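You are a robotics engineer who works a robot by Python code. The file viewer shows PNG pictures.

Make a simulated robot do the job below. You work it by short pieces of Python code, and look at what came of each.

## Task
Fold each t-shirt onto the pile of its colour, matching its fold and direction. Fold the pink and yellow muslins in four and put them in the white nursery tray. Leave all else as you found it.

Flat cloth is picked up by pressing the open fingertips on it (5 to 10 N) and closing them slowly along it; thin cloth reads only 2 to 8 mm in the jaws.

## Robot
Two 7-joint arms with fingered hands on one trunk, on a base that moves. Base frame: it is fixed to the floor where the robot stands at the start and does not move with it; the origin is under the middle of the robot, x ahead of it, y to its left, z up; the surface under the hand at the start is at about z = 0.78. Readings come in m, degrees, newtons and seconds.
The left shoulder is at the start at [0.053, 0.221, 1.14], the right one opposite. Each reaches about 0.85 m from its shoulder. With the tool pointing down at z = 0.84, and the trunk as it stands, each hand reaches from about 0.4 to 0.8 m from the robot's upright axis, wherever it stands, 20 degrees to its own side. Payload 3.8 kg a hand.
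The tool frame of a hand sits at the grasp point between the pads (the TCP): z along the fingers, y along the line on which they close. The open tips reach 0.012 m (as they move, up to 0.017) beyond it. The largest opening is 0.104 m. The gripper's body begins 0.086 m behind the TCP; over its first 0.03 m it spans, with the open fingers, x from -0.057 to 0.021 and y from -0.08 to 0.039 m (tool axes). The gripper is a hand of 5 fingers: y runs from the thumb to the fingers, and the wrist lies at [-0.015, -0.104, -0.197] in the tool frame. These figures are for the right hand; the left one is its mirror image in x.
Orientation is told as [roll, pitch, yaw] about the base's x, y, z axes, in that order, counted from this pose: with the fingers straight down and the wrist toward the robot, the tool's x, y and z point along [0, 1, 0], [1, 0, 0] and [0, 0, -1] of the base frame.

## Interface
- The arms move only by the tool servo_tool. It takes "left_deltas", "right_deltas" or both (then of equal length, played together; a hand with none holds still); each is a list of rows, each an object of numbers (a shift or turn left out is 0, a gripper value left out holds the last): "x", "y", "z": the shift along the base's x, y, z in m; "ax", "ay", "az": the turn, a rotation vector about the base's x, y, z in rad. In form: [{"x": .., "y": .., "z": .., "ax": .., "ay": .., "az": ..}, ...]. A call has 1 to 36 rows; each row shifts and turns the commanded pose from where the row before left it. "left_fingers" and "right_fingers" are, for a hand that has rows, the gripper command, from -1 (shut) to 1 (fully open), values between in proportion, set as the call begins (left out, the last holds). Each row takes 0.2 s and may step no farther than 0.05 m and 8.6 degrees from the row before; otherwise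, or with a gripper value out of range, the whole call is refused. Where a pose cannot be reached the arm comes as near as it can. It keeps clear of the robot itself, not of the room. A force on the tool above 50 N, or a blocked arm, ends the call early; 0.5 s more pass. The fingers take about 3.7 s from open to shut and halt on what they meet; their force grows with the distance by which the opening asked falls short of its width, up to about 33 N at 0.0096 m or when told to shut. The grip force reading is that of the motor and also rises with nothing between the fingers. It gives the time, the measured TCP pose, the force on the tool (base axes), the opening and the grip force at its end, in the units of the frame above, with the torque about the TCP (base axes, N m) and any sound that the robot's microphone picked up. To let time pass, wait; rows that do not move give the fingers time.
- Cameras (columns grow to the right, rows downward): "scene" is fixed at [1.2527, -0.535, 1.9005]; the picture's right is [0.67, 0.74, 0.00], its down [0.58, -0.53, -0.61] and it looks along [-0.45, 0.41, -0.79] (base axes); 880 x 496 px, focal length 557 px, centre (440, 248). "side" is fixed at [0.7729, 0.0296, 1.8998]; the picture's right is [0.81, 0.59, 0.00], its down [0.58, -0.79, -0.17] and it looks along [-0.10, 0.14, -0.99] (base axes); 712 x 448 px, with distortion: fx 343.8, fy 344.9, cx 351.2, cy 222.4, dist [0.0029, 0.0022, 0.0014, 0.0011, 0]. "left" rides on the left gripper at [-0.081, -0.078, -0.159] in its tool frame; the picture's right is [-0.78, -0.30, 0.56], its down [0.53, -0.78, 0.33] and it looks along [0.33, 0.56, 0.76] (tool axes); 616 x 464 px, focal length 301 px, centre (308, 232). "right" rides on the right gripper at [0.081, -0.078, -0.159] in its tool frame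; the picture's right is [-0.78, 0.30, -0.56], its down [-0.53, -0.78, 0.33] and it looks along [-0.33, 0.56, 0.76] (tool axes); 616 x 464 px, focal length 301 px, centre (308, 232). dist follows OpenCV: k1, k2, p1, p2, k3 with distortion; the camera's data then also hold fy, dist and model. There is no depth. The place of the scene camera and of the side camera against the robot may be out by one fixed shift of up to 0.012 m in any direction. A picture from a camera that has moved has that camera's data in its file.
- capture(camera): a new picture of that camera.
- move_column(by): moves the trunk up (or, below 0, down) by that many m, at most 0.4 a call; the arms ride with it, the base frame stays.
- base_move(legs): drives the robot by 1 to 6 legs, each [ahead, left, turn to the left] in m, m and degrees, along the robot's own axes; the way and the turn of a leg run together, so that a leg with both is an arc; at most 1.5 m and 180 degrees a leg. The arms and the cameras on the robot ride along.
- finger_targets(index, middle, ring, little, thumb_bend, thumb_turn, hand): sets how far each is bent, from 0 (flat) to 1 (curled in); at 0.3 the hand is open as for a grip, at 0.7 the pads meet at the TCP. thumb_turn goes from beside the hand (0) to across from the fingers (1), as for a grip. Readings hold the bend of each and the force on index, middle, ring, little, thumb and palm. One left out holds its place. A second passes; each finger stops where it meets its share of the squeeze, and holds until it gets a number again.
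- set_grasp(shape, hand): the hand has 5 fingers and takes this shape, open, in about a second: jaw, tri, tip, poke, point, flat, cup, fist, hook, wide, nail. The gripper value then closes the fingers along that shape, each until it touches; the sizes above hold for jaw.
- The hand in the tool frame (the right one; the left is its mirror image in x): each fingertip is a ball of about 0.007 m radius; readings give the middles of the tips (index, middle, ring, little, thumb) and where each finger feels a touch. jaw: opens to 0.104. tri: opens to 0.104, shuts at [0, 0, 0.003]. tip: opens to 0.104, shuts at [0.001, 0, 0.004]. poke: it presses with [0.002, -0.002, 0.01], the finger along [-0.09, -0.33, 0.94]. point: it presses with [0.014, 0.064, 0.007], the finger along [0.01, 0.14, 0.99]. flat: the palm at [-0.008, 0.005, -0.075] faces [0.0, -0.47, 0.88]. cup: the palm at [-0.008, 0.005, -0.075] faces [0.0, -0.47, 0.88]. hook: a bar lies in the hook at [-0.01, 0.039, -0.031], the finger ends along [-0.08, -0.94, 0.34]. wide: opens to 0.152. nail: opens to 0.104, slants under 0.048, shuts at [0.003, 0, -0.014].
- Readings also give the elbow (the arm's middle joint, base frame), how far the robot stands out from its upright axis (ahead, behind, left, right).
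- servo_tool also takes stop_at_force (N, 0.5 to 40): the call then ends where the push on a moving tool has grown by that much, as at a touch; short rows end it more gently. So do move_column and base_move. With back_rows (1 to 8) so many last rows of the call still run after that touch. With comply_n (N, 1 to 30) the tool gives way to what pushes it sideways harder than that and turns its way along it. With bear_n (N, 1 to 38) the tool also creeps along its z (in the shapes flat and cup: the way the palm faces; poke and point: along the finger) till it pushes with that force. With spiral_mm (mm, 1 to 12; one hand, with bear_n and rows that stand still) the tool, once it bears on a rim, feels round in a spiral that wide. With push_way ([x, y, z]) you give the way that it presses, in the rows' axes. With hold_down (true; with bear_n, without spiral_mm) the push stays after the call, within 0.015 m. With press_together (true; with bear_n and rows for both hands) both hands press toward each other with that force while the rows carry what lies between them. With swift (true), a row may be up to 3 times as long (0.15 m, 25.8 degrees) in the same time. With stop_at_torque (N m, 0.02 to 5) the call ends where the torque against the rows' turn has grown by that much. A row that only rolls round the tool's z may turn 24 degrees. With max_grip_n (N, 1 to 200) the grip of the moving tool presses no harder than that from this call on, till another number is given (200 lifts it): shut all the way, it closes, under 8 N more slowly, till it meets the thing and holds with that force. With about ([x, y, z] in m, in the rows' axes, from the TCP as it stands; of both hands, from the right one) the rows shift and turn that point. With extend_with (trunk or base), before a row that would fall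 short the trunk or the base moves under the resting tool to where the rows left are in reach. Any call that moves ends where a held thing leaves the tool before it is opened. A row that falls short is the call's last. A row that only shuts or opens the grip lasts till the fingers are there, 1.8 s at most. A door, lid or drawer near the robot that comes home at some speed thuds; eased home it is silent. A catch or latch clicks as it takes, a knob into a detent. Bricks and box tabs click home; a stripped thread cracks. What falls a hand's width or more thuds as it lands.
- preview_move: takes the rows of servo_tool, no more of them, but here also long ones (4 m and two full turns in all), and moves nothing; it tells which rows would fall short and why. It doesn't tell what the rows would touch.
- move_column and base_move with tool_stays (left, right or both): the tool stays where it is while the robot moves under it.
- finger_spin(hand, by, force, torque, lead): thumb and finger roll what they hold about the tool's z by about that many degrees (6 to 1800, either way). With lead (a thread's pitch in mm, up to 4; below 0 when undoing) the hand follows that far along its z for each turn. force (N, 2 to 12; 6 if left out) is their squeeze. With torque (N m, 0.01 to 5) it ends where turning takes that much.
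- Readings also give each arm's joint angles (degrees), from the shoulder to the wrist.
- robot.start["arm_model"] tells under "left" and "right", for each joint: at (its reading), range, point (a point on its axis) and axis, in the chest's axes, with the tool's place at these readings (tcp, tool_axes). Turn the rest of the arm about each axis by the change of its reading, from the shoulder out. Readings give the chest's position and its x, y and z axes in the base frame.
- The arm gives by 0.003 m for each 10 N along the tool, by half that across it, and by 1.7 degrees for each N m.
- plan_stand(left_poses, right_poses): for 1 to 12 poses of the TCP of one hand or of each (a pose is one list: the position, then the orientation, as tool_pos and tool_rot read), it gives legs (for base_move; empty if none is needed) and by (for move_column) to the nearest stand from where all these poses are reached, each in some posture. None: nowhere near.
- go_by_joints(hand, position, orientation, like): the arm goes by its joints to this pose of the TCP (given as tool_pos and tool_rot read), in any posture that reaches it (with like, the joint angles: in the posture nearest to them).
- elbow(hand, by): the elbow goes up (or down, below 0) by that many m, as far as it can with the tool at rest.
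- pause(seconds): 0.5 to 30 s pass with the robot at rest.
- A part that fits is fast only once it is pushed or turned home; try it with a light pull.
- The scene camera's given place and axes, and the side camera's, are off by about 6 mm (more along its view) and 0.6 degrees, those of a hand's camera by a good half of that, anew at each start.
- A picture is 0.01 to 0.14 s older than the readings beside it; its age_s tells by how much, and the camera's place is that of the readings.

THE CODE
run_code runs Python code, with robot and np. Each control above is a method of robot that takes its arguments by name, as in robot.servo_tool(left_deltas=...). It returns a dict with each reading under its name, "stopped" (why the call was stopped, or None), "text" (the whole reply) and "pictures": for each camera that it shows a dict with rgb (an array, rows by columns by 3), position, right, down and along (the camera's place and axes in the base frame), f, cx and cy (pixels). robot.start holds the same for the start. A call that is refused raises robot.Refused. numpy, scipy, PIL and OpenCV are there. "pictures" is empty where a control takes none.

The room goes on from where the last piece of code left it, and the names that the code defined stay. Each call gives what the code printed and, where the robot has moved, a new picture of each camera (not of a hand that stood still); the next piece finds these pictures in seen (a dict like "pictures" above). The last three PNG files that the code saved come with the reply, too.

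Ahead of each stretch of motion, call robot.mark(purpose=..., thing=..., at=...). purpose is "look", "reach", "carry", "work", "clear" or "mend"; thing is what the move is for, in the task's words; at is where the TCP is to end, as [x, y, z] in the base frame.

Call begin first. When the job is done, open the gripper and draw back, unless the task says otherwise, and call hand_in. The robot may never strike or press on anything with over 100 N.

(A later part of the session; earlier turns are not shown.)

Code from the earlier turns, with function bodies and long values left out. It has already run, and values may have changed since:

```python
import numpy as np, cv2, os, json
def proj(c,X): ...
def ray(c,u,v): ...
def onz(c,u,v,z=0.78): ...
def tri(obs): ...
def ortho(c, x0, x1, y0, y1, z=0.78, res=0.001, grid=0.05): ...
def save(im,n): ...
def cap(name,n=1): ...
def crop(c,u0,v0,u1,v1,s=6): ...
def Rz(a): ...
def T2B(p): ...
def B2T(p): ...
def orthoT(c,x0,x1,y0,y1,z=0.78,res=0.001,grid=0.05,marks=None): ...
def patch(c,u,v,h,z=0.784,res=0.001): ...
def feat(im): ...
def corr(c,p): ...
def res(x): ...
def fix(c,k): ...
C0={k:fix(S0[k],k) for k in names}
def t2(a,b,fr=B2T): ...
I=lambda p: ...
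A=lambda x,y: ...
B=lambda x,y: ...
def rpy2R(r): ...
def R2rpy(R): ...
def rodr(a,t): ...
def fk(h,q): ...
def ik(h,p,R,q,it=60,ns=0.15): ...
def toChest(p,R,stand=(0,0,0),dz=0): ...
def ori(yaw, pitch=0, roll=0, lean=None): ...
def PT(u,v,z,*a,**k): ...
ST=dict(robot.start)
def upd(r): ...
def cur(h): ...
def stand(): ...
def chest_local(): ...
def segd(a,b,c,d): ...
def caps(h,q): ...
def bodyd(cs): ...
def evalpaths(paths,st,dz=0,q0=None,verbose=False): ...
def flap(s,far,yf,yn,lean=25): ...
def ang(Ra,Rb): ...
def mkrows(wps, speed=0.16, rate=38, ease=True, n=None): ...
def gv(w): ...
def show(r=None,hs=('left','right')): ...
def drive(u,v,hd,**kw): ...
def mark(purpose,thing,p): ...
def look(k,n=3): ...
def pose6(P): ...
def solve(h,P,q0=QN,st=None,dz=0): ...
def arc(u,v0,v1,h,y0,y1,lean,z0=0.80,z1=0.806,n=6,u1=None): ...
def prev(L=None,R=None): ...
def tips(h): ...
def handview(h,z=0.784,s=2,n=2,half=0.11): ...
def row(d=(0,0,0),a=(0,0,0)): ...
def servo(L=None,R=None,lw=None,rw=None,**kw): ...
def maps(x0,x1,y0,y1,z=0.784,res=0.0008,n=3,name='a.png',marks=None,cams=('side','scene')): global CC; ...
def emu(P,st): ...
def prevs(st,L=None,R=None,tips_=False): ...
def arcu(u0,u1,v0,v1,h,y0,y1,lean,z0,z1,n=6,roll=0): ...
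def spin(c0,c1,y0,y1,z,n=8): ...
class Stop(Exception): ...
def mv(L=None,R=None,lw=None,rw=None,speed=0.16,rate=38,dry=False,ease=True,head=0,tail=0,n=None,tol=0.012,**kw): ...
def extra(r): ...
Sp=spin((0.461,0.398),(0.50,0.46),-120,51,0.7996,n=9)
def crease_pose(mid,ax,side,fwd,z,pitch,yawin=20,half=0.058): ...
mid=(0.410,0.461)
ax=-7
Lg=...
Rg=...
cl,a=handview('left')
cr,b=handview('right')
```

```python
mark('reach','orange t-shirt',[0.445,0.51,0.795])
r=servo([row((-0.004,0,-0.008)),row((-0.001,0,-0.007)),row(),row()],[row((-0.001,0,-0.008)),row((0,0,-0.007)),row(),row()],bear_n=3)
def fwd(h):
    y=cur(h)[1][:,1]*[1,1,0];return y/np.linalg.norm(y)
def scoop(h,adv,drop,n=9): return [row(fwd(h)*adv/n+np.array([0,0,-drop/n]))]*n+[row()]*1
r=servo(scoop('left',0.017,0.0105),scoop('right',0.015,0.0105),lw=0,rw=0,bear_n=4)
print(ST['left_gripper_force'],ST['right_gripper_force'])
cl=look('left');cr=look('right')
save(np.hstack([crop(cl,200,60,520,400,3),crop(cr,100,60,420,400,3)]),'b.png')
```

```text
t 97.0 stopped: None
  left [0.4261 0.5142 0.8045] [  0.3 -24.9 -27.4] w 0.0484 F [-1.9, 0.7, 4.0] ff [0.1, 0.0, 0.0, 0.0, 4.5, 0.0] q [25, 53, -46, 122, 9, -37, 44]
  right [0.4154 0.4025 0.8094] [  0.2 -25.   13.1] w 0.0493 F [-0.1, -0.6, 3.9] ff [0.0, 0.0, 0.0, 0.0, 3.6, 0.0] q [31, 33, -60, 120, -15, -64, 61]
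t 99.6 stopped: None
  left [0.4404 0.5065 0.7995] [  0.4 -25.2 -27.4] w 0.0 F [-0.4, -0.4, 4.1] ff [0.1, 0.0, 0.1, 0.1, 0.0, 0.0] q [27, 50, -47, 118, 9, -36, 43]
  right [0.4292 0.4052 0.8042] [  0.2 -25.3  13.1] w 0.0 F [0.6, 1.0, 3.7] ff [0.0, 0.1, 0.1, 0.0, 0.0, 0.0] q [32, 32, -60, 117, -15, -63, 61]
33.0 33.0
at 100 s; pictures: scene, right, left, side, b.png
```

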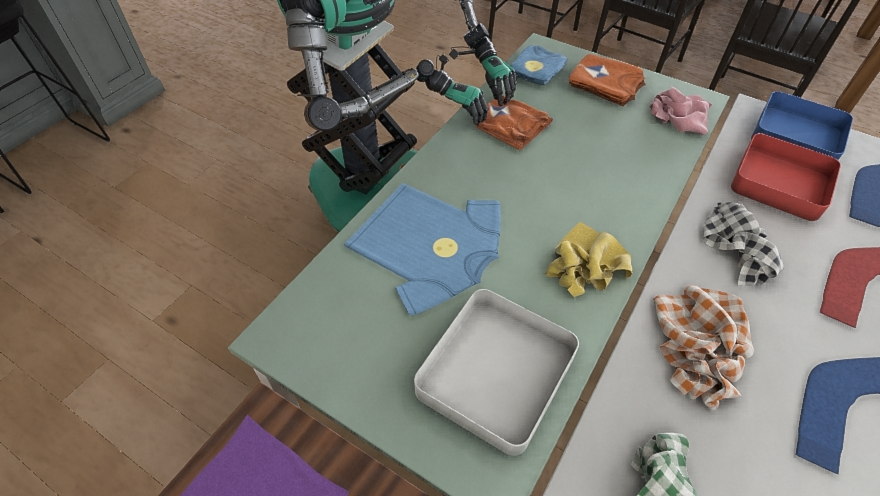

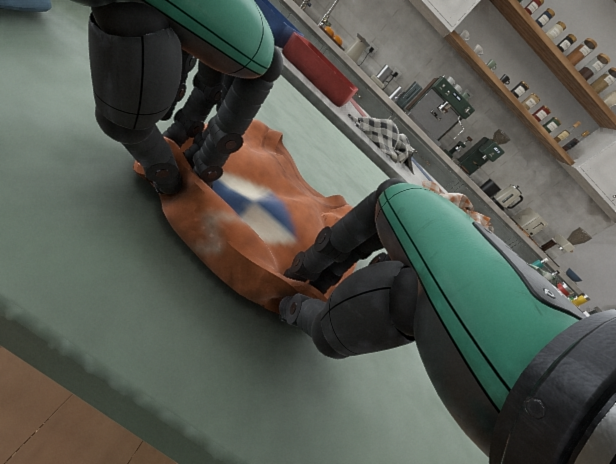

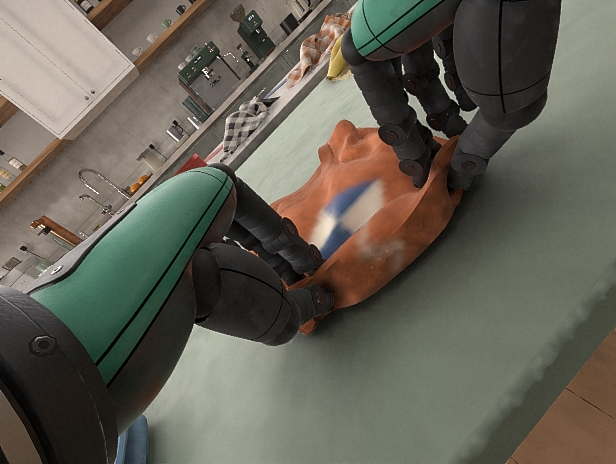

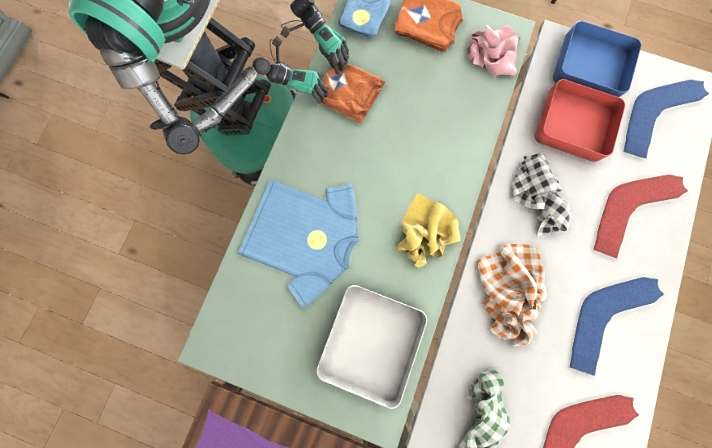

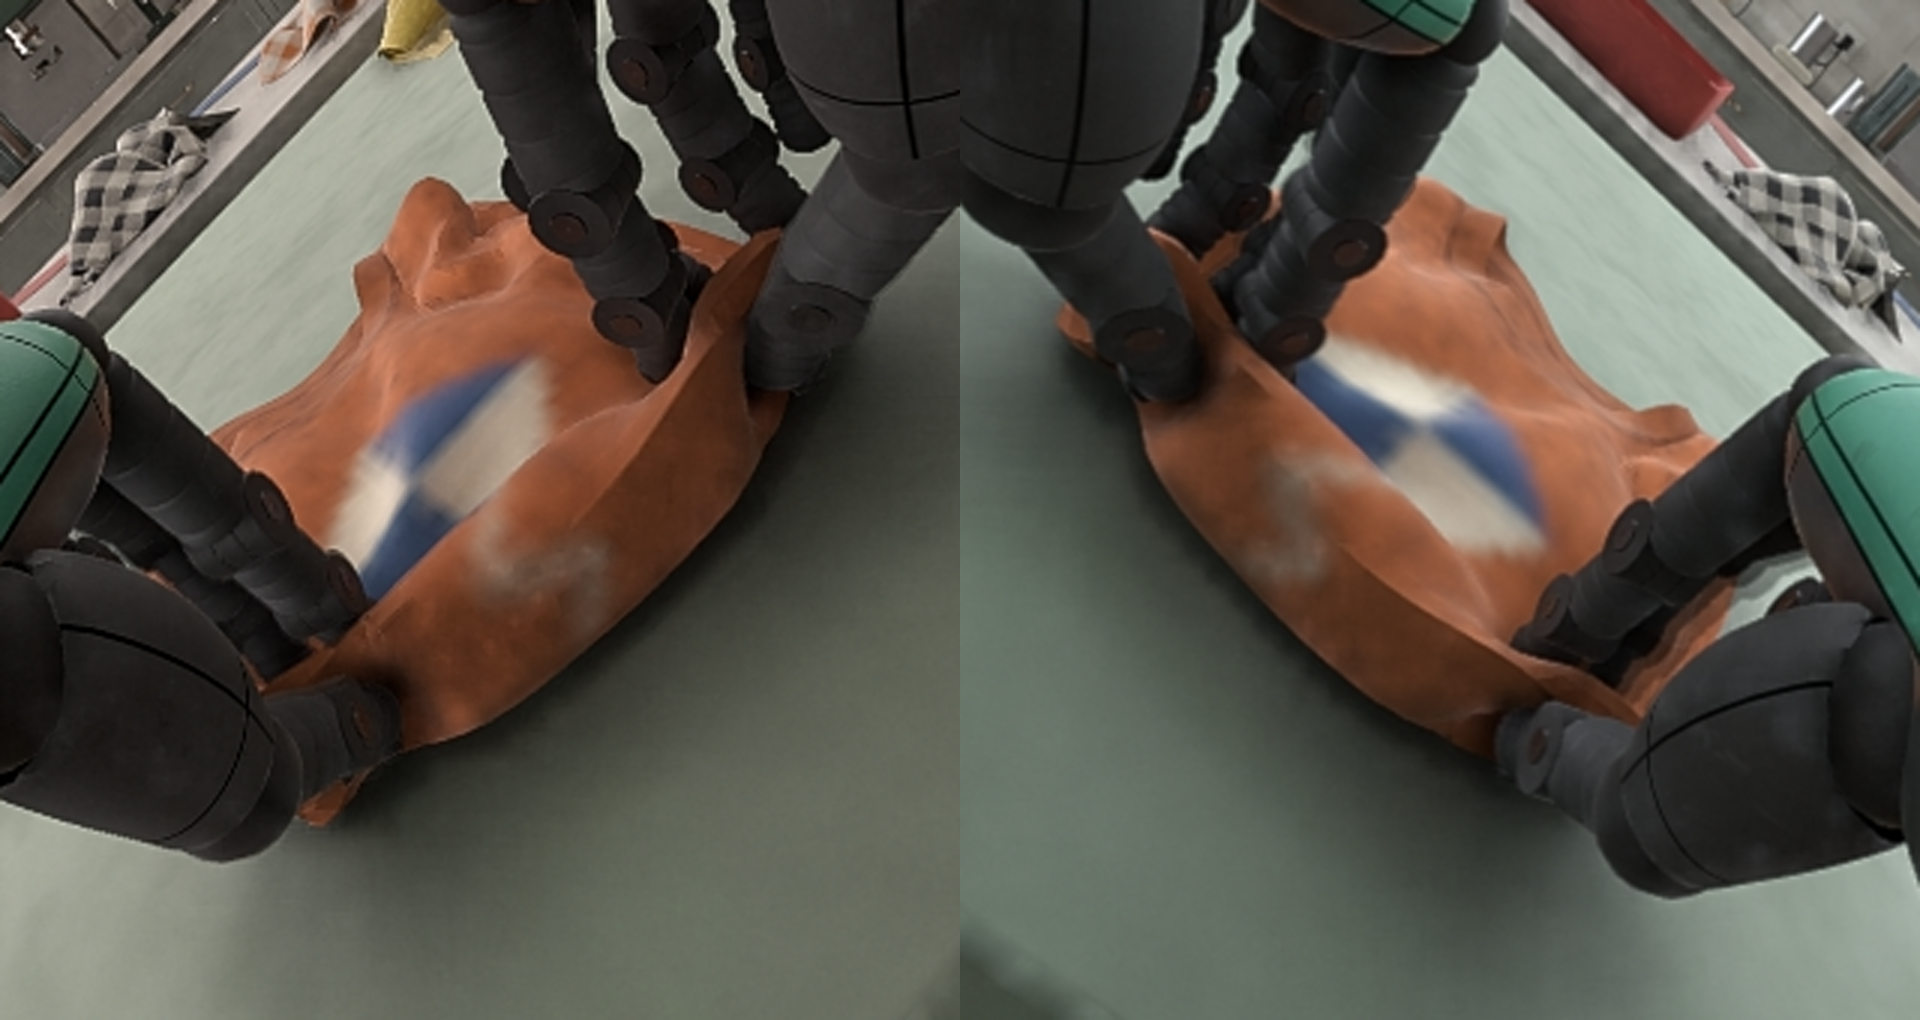

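```python
def both(targets,spread=0):
    # rigid two-hand moves; each target: (u,v,z,dyaw,dpitch) of the middle between the TCPs, turns counted from now
    (pl,Rl),(pr,Rr)=cur('left'),cur('right');m=(pl+pr)/2;b=pl-pr;b[2]=0;b/=np.linalg.norm(b)
    L=[];R=[]
    for i,(u,v,z,dy,dp) in enumerate(targets):
        Rt=Rz(np.radians(dy))@rodr(b,-np.radians(dp));c=np.array([u,v,z]);s=spread*(i+1)/len(targets)/2
        L.append((c+Rt@(pl-m+b*s),Rt@Rl));R.append((c+Rt@(pr-m-b*s),Rt@Rr))
    return L,R
def midp(): return ((cur('left')[0]+cur('right')[0])/2).round(4)
def linang():
    b=cur('left')[0]-cur('right')[0];return round(float(np.degrees(np.arctan2(-b[0],b[1]))),1),round(float(np.linalg.norm(b)),4)
print(midp(),linang())
L,R=both([(0.442,0.456,0.84,0.5,0),(0.48,0.458,0.92,2,0),(0.55,0.462,0.99,4.5,2),(0.60,0.47,1.04,6.5,5)],spread=0.003)
mark('carry','orange t-shirt',[0.60,0.805,0.835])
r=mv(L,R,speed=0.11)
sc_,sd_=look('scene'),look('side')
save(np.hstack([crop(sc_,440,20,640,200,5),cv2.resize(crop(sd_,300,20,460,164,5),(1000,900))]),'a.png')
```

```text
[0.4348 0.4558 0.8018] (-6.3, 0.102)
t 104.0 stopped: None
  left [0.6001 0.5233 1.0359] [  2.2 -29.6 -21.6] w 0.0 F [-0.1, 0.0, -1.0] ff [0.0, 0.0, 0.1, 0.0, 0.1, 0.1] q [65, 37, -44, 100, 36, -56, 26]
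  right [0.5999 0.4174 1.0396] [ -1.5 -29.6  20. ] w 0.0 F [-0.1, 0.4, -0.4] ff [0.1, 0.1, 0.0, 0.0, 0.1, 0.0] q [67, 19, -46, 94, 21, -64, 33]
at 105 s; pictures: scene, right, left, side, a.png
```

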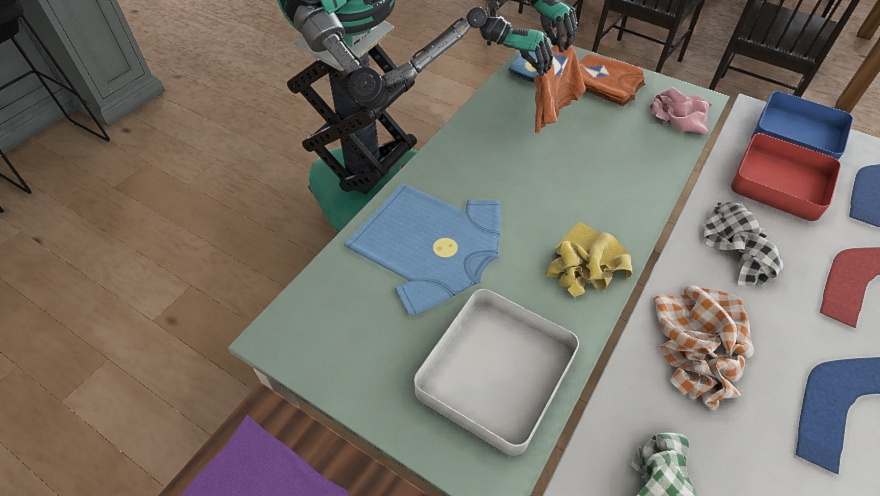

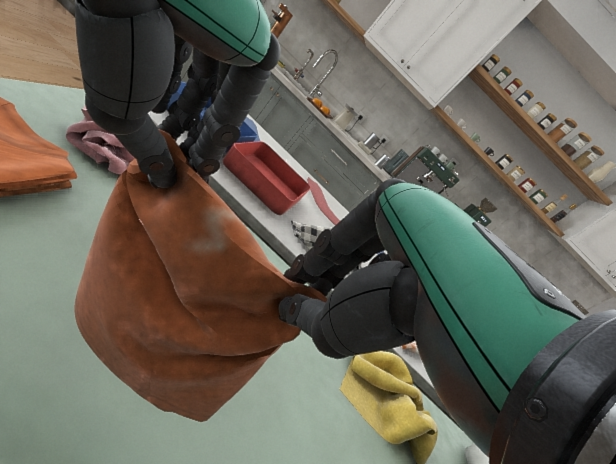

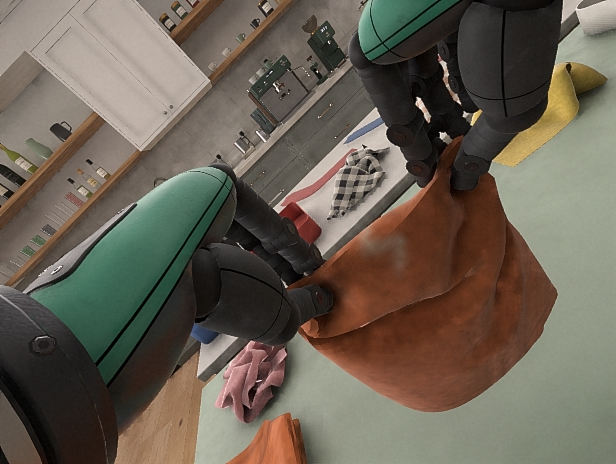

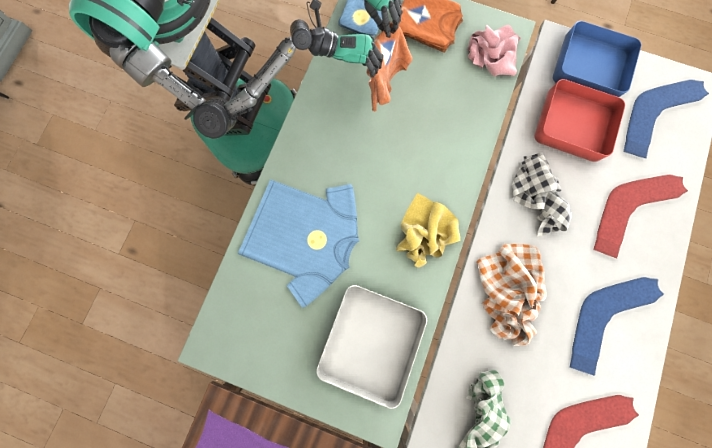

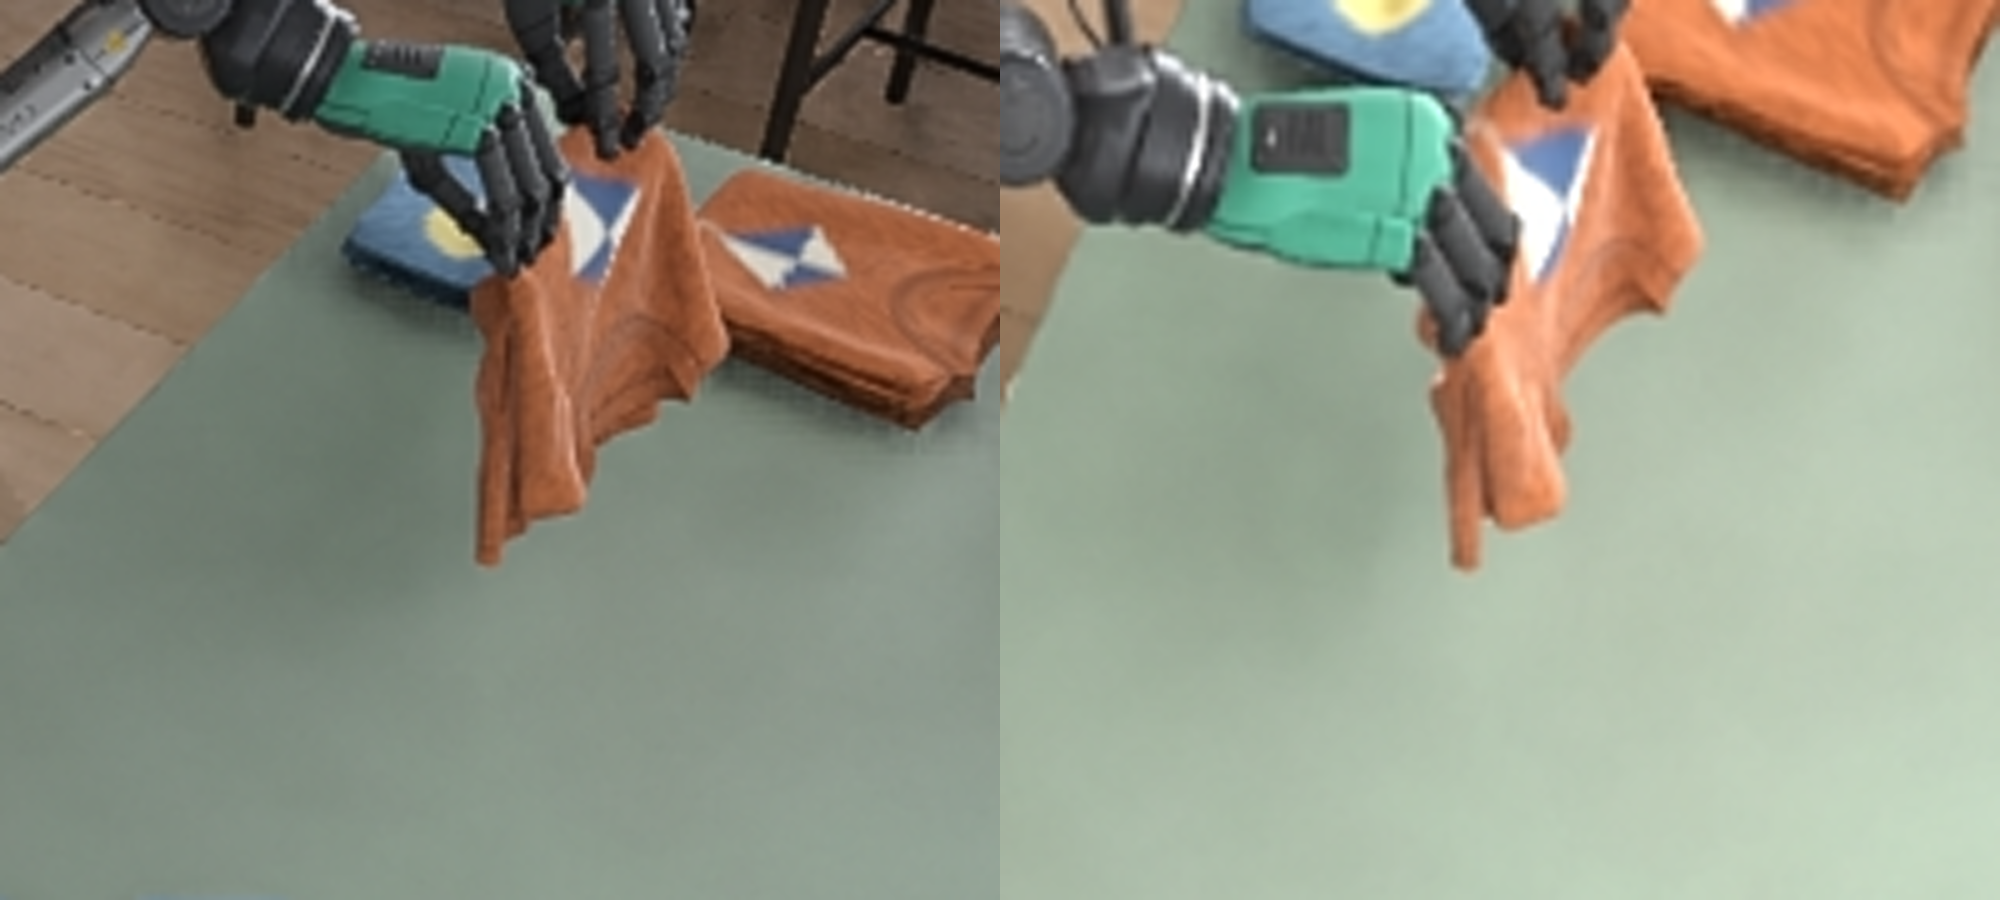

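```python
def t3(*o):
    X,e=tri(list(o));print(B2T(X).round(3),[x.tolist() for x in e]);return B2T(X)
t3((sc_,537.2,132.6),(sd_,374,110.8))
t3((sc_,440+692/5-.4,20+400/5-.4),(sd_,300+665/6.25-.4,20+313/6.25-.4))
t3((sc_,440+727/5-.4,20+345/5-.4),(sd_,300+702/6.25-.4,20+245/6.25-.4))
t3((sc_,440+583/5-.4,20+508/5-.4),(sd_,300+562/6.25-.4,20+510/6.25-.4))
```

```text
[0.629 0.378 0.845] [[-0.2, 0.0], [0.2, 0.0]]
[0.682 0.53  0.885] [[-0.3, 0.0], [0.3, -0.0]]
[0.688 0.555 0.911] [[-0.1, 0.0], [0.1, -0.0]]
[0.669 0.407 0.884] [[-0.2, 0.0], [0.2, -0.0]]
at 105 s; pictures: none, as the robot has not moved
```

```python
mark('carry','orange t-shirt',[0.608,0.803,0.838])
r=drive(-0.02,0.74,0)
print(midp(),linang())
dy=-linang()[0]
L,R=both([(0.72,0.803,1.04,dy,0),(0.78,0.803,1.028,dy,0),(0.772,0.803,1.003,dy,0),(0.705,0.803,0.95,dy,3),(0.648,0.803,0.885,dy,7),(0.612,0.803,0.843,dy,10)])
r=mv(L,R,speed=0.1)
maps(0.5,0.9,0.62,1.0,res=0.0006,z=0.83)
cl=look('left');cr=look('right')
save(np.hstack([crop(cl,200,60,520,400,3),crop(cr,100,60,420,400,3)]),'b.png')
```

```text
stand [-0.021  0.744  0.05 ]
t 107.5 stopped: None
  left [0.6462 0.855  1.0353] [  2.1 -29.6 -21.4] w 0.0 F [-0.3, 0.6, -1.4] ff [0.0, 0.1, 0.0, 0.0, 0.0, 0.1] q [65, 37, -44, 100, 36, -56, 26]
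  right [0.6463 0.7496 1.0395] [ -1.8 -29.8  20.2] w 0.0 F [0.2, 0.5, -0.2] ff [0.1, 0.1, 0.0, 0.0, 0.0, 0.1] q [67, 19, -46, 94, 20, -64, 33]
[0.6462 0.8023 1.0374] (0.1, 0.1055)
t 112.3 stopped: None
  left [0.6116 0.8549 0.8438] [  6.9 -39.  -24.3] w 0.0 F [-0.2, 0.9, 2.1] ff [0.0, 0.0, 0.0, 0.0, 0.0, 0.0] q [30, 32, -36, 100, 0, -27, 34]
  right [0.6113 0.749  0.848 ] [ -6.4 -39.4  22.9] w 0.0 F [1.9, 0.7, 2.5] ff [0.0, 0.0, 0.1, 0.0, 0.1, 0.0] q [37, 19, -47, 95, -18, -38, 47]
at 113 s; pictures: scene, right, left, side, a.png, b.png
```

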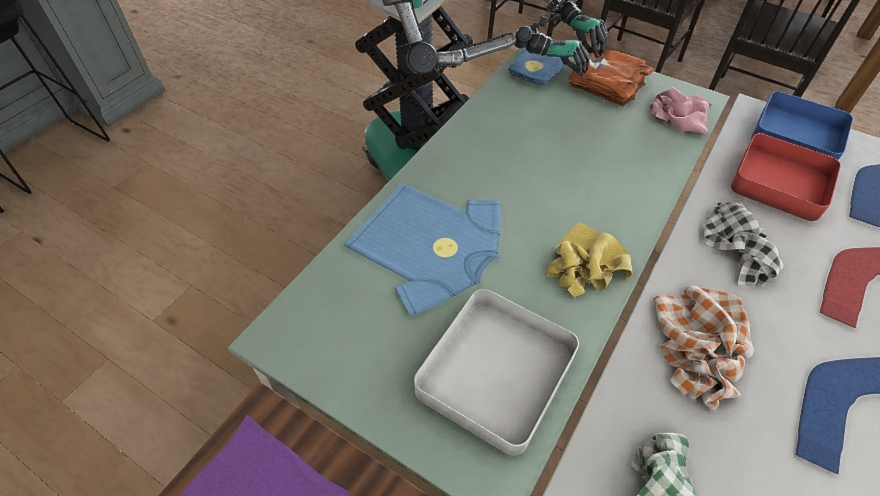

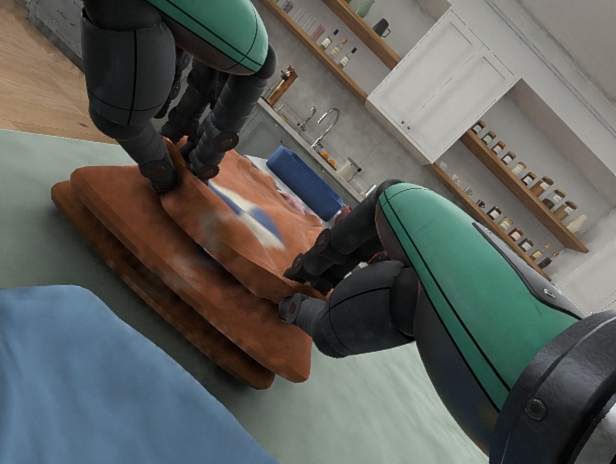

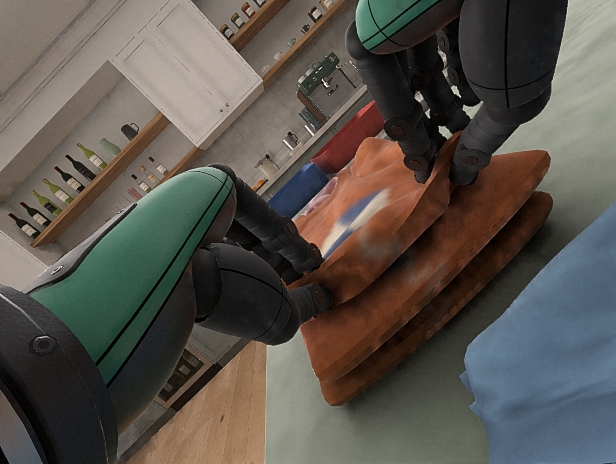

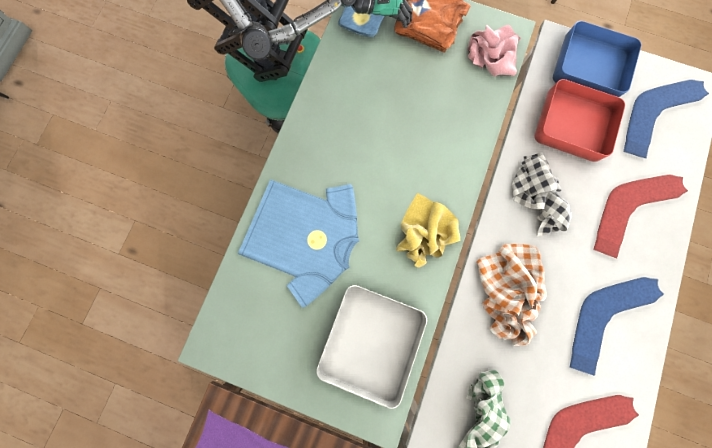

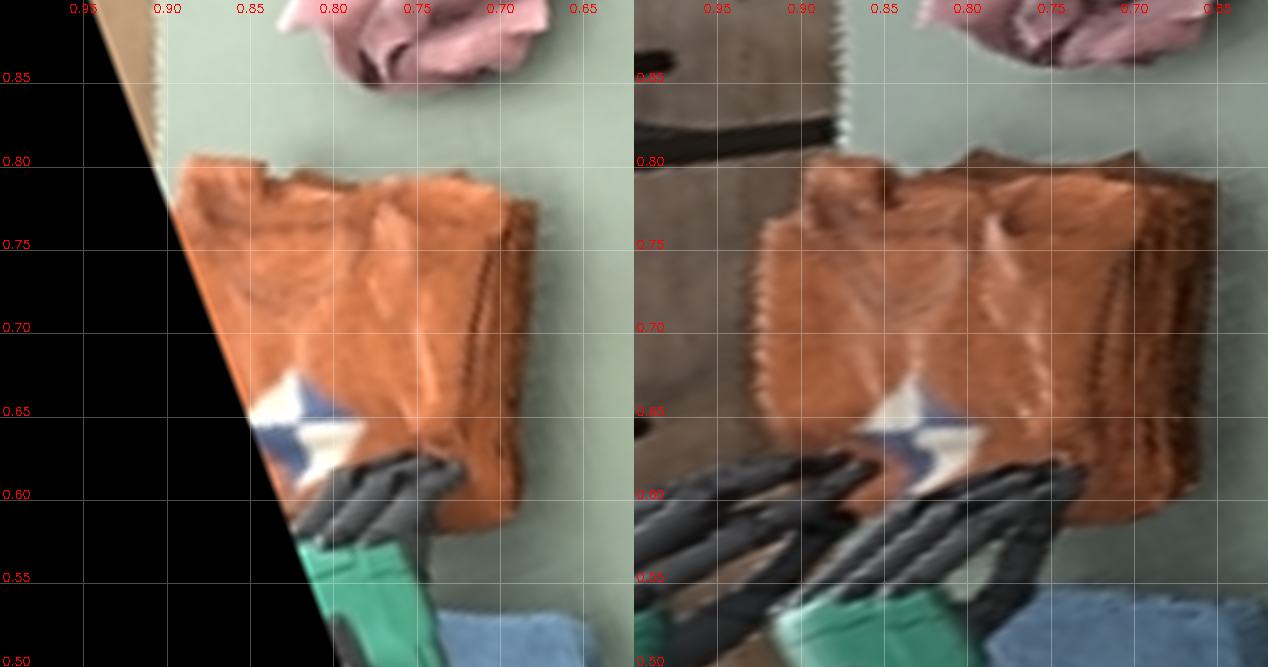

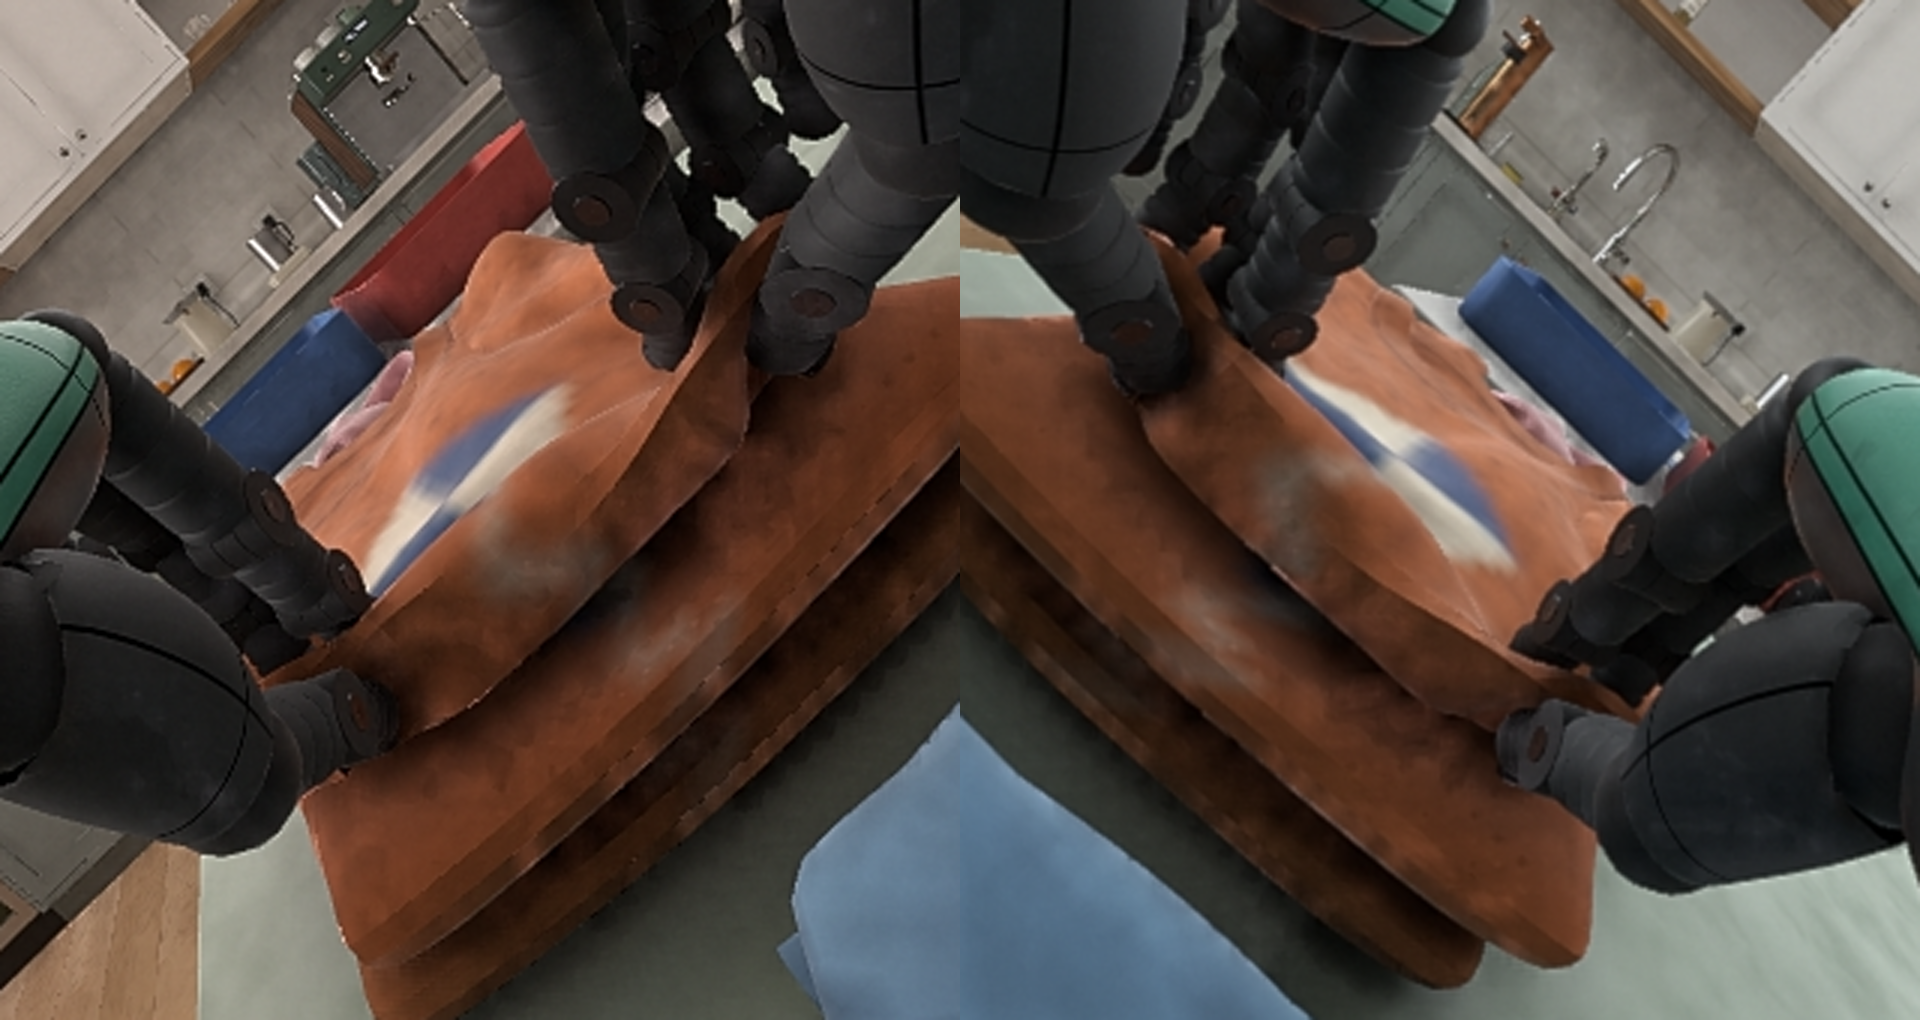

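```python
m=midp()
L,R=both([(m[0]-0.009,m[1],m[2]+0.003,0,0)])
r=mv(L,R,n=3)
m=midp()
L,R=both([(m[0]-0.004,m[1],m[2]+0.008,0,0),(m[0]-0.025,m[1],m[2]+0.02,0,-3),(m[0]-0.06,m[1],m[2]+0.06,0,-12)],spread=0.03)
mark('clear','orange t-shirt',L[-1])
r=mv(L,R,lw=0.032,rw=0.032,speed=0.06,head=1)
maps(0.5,0.9,0.62,1.0,res=0.0006,z=0.84)
cl=look('left');cr=look('right')
save(np.hstack([crop(cl,200,60,520,400,3),crop(cr,100,60,420,400,3)]),'b.png')
```

```text
t 113.6 stopped: None
  left [0.6036 0.8544 0.8452] [  6.9 -39.  -24.3] w 0.0 F [0.1, 0.9, 0.4] ff [0.1, 0.0, 0.1, 0.0, 0.0, 0.0] q [28, 33, -35, 102, 0, -28, 34]
  right [0.6025 0.7491 0.8486] [ -6.4 -39.2  22.8] w 0.0 F [1.3, 0.4, 2.3] ff [0.1, 0.0, 0.0, 0.0, 0.0, 0.0] q [36, 20, -47, 97, -18, -39, 47]
t 116.7 stopped: None
  left [0.5432 0.8697 0.9048] [  1.7 -27.8 -21.2] w 0.0308 F [-0.5, 0.1, -0.8] ff [0.0, 0.0, 0.0, 0.1, 0.0, 0.1] q [33, 46, -35, 120, 21, -50, 34]
  right [0.5421 0.7341 0.9088] [ -0.8 -28.1  19.6] w 0.0319 F [0.2, 0.2, 0.0] ff [0.0, 0.1, 0.1, 0.0, 0.0, 0.1] q [39, 26, -45, 116, 4, -62, 39]
at 117 s; pictures: scene, right, left, side, a.png, b.png
```

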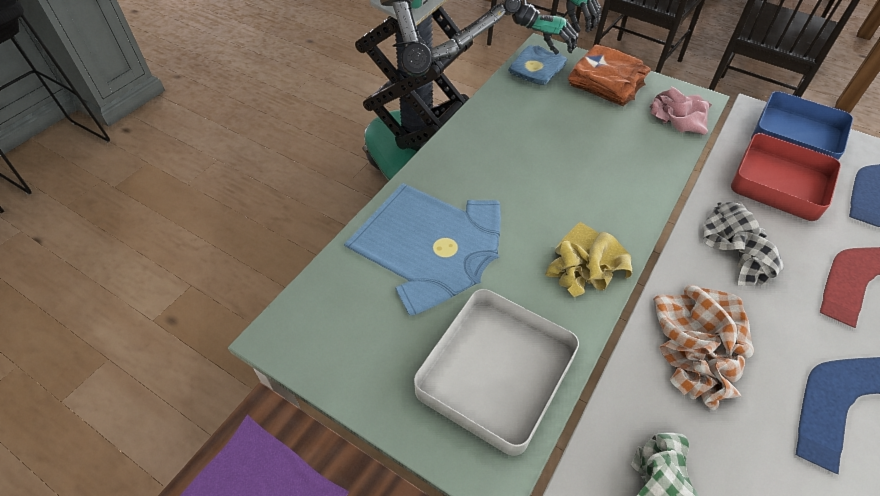

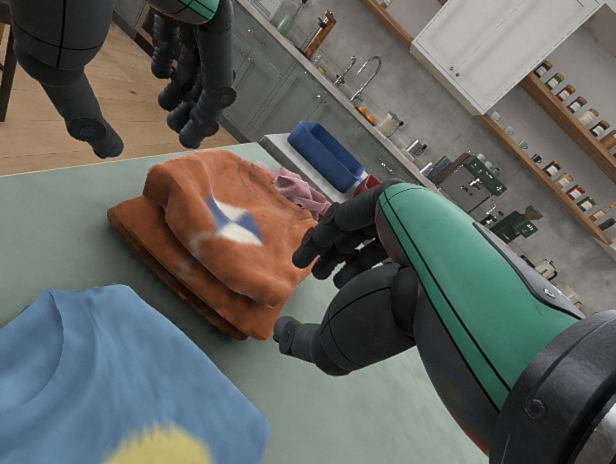

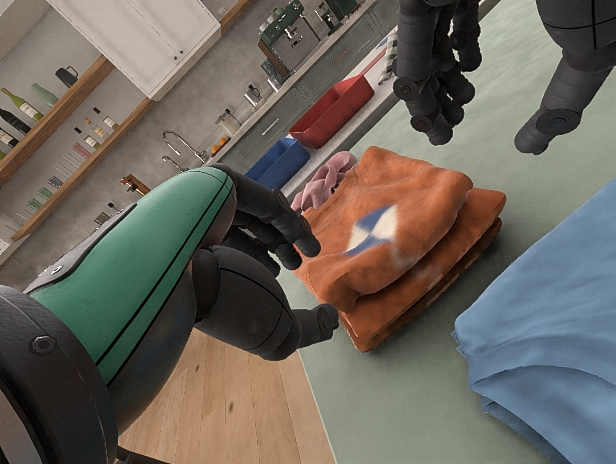

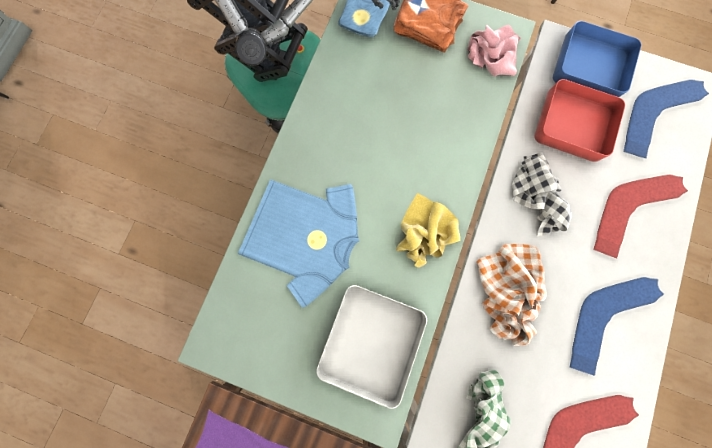

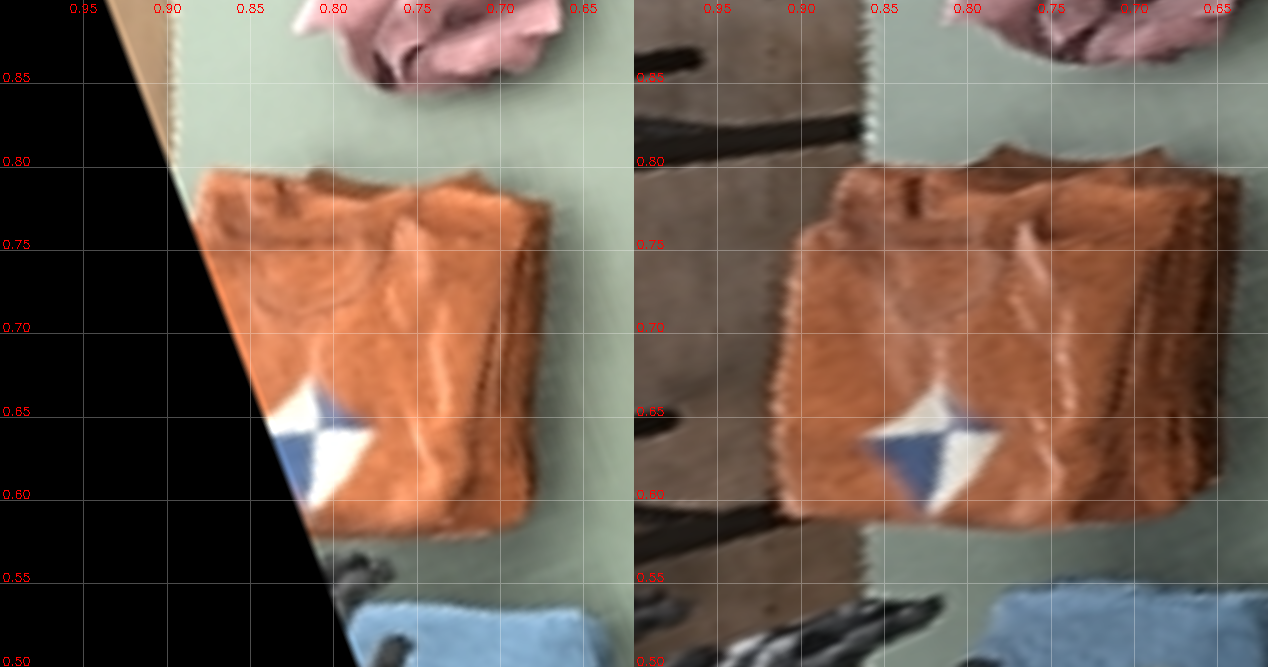

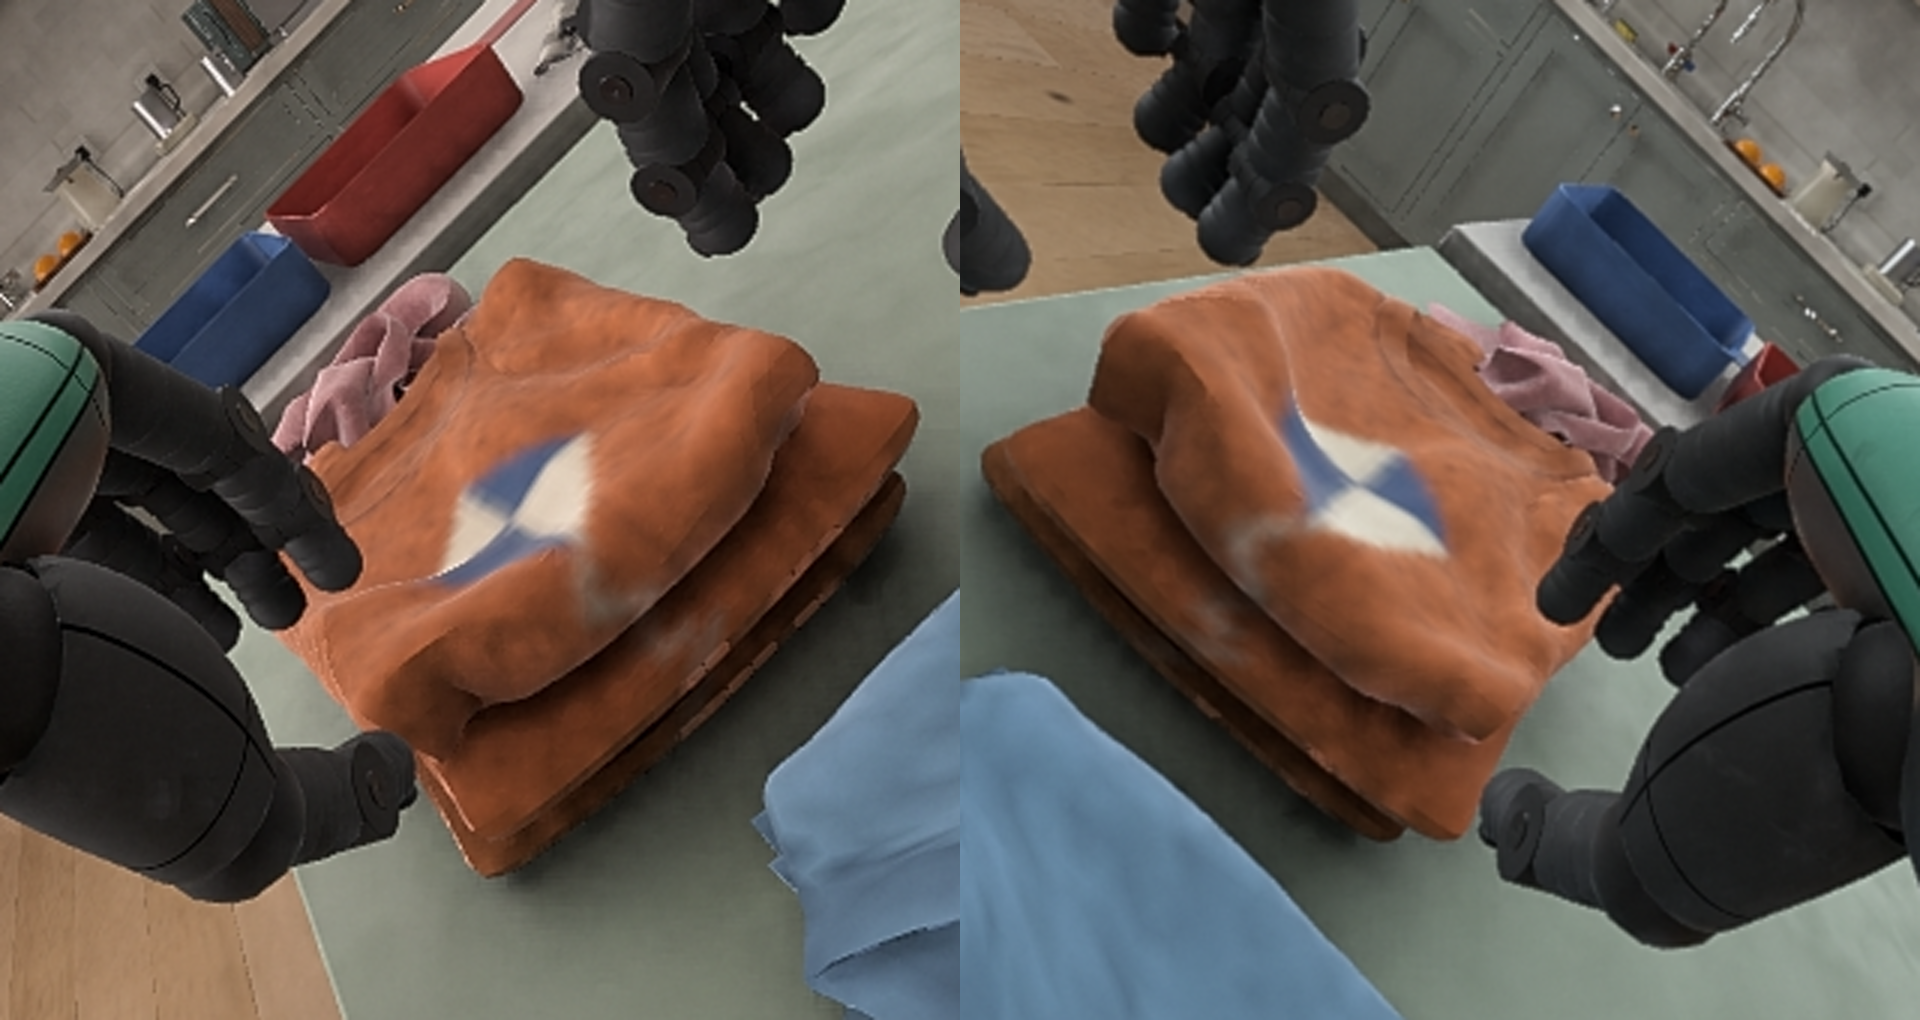

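```python
Z=lambda x,y,u0,v0,s:(u0+(x+.5)/s-.5,v0+(y+.5)/s-.5)
t3((cl,*Z(510,528,200,60,3)),(cr,*Z(388,485,100,60,3)))
t3((cl,*Z(575,535,200,60,3)),(cr,*Z(345,520,100,60,3)))
t3((cl,*Z(915,410,200,60,3)),(cr,*Z(505,835,100,60,3)))
t3((cl,*Z(460,755,200,60,3)),(cr,*Z(130,405,100,60,3)))
sc_=look('scene',4);save(crop(sc_,500,20,730,140,7),'b.png')
maps(0.3,0.8,-0.35,0.2,res=0.0006)
```

```text
[0.634 0.813 0.846] [[-1.7, -1.7], [-1.7, 1.7]]
[0.587 0.807 0.859] [[-1.3, -1.2], [-1.3, 1.3]]
[0.582 0.713 0.817] [[-3.8, -3.3], [-3.4, 3.4]]
[0.579 0.87  0.842] [[-3.0, -3.7], [-4.0, 2.9]]
at 117 s; pictures: b.png, a.png
```

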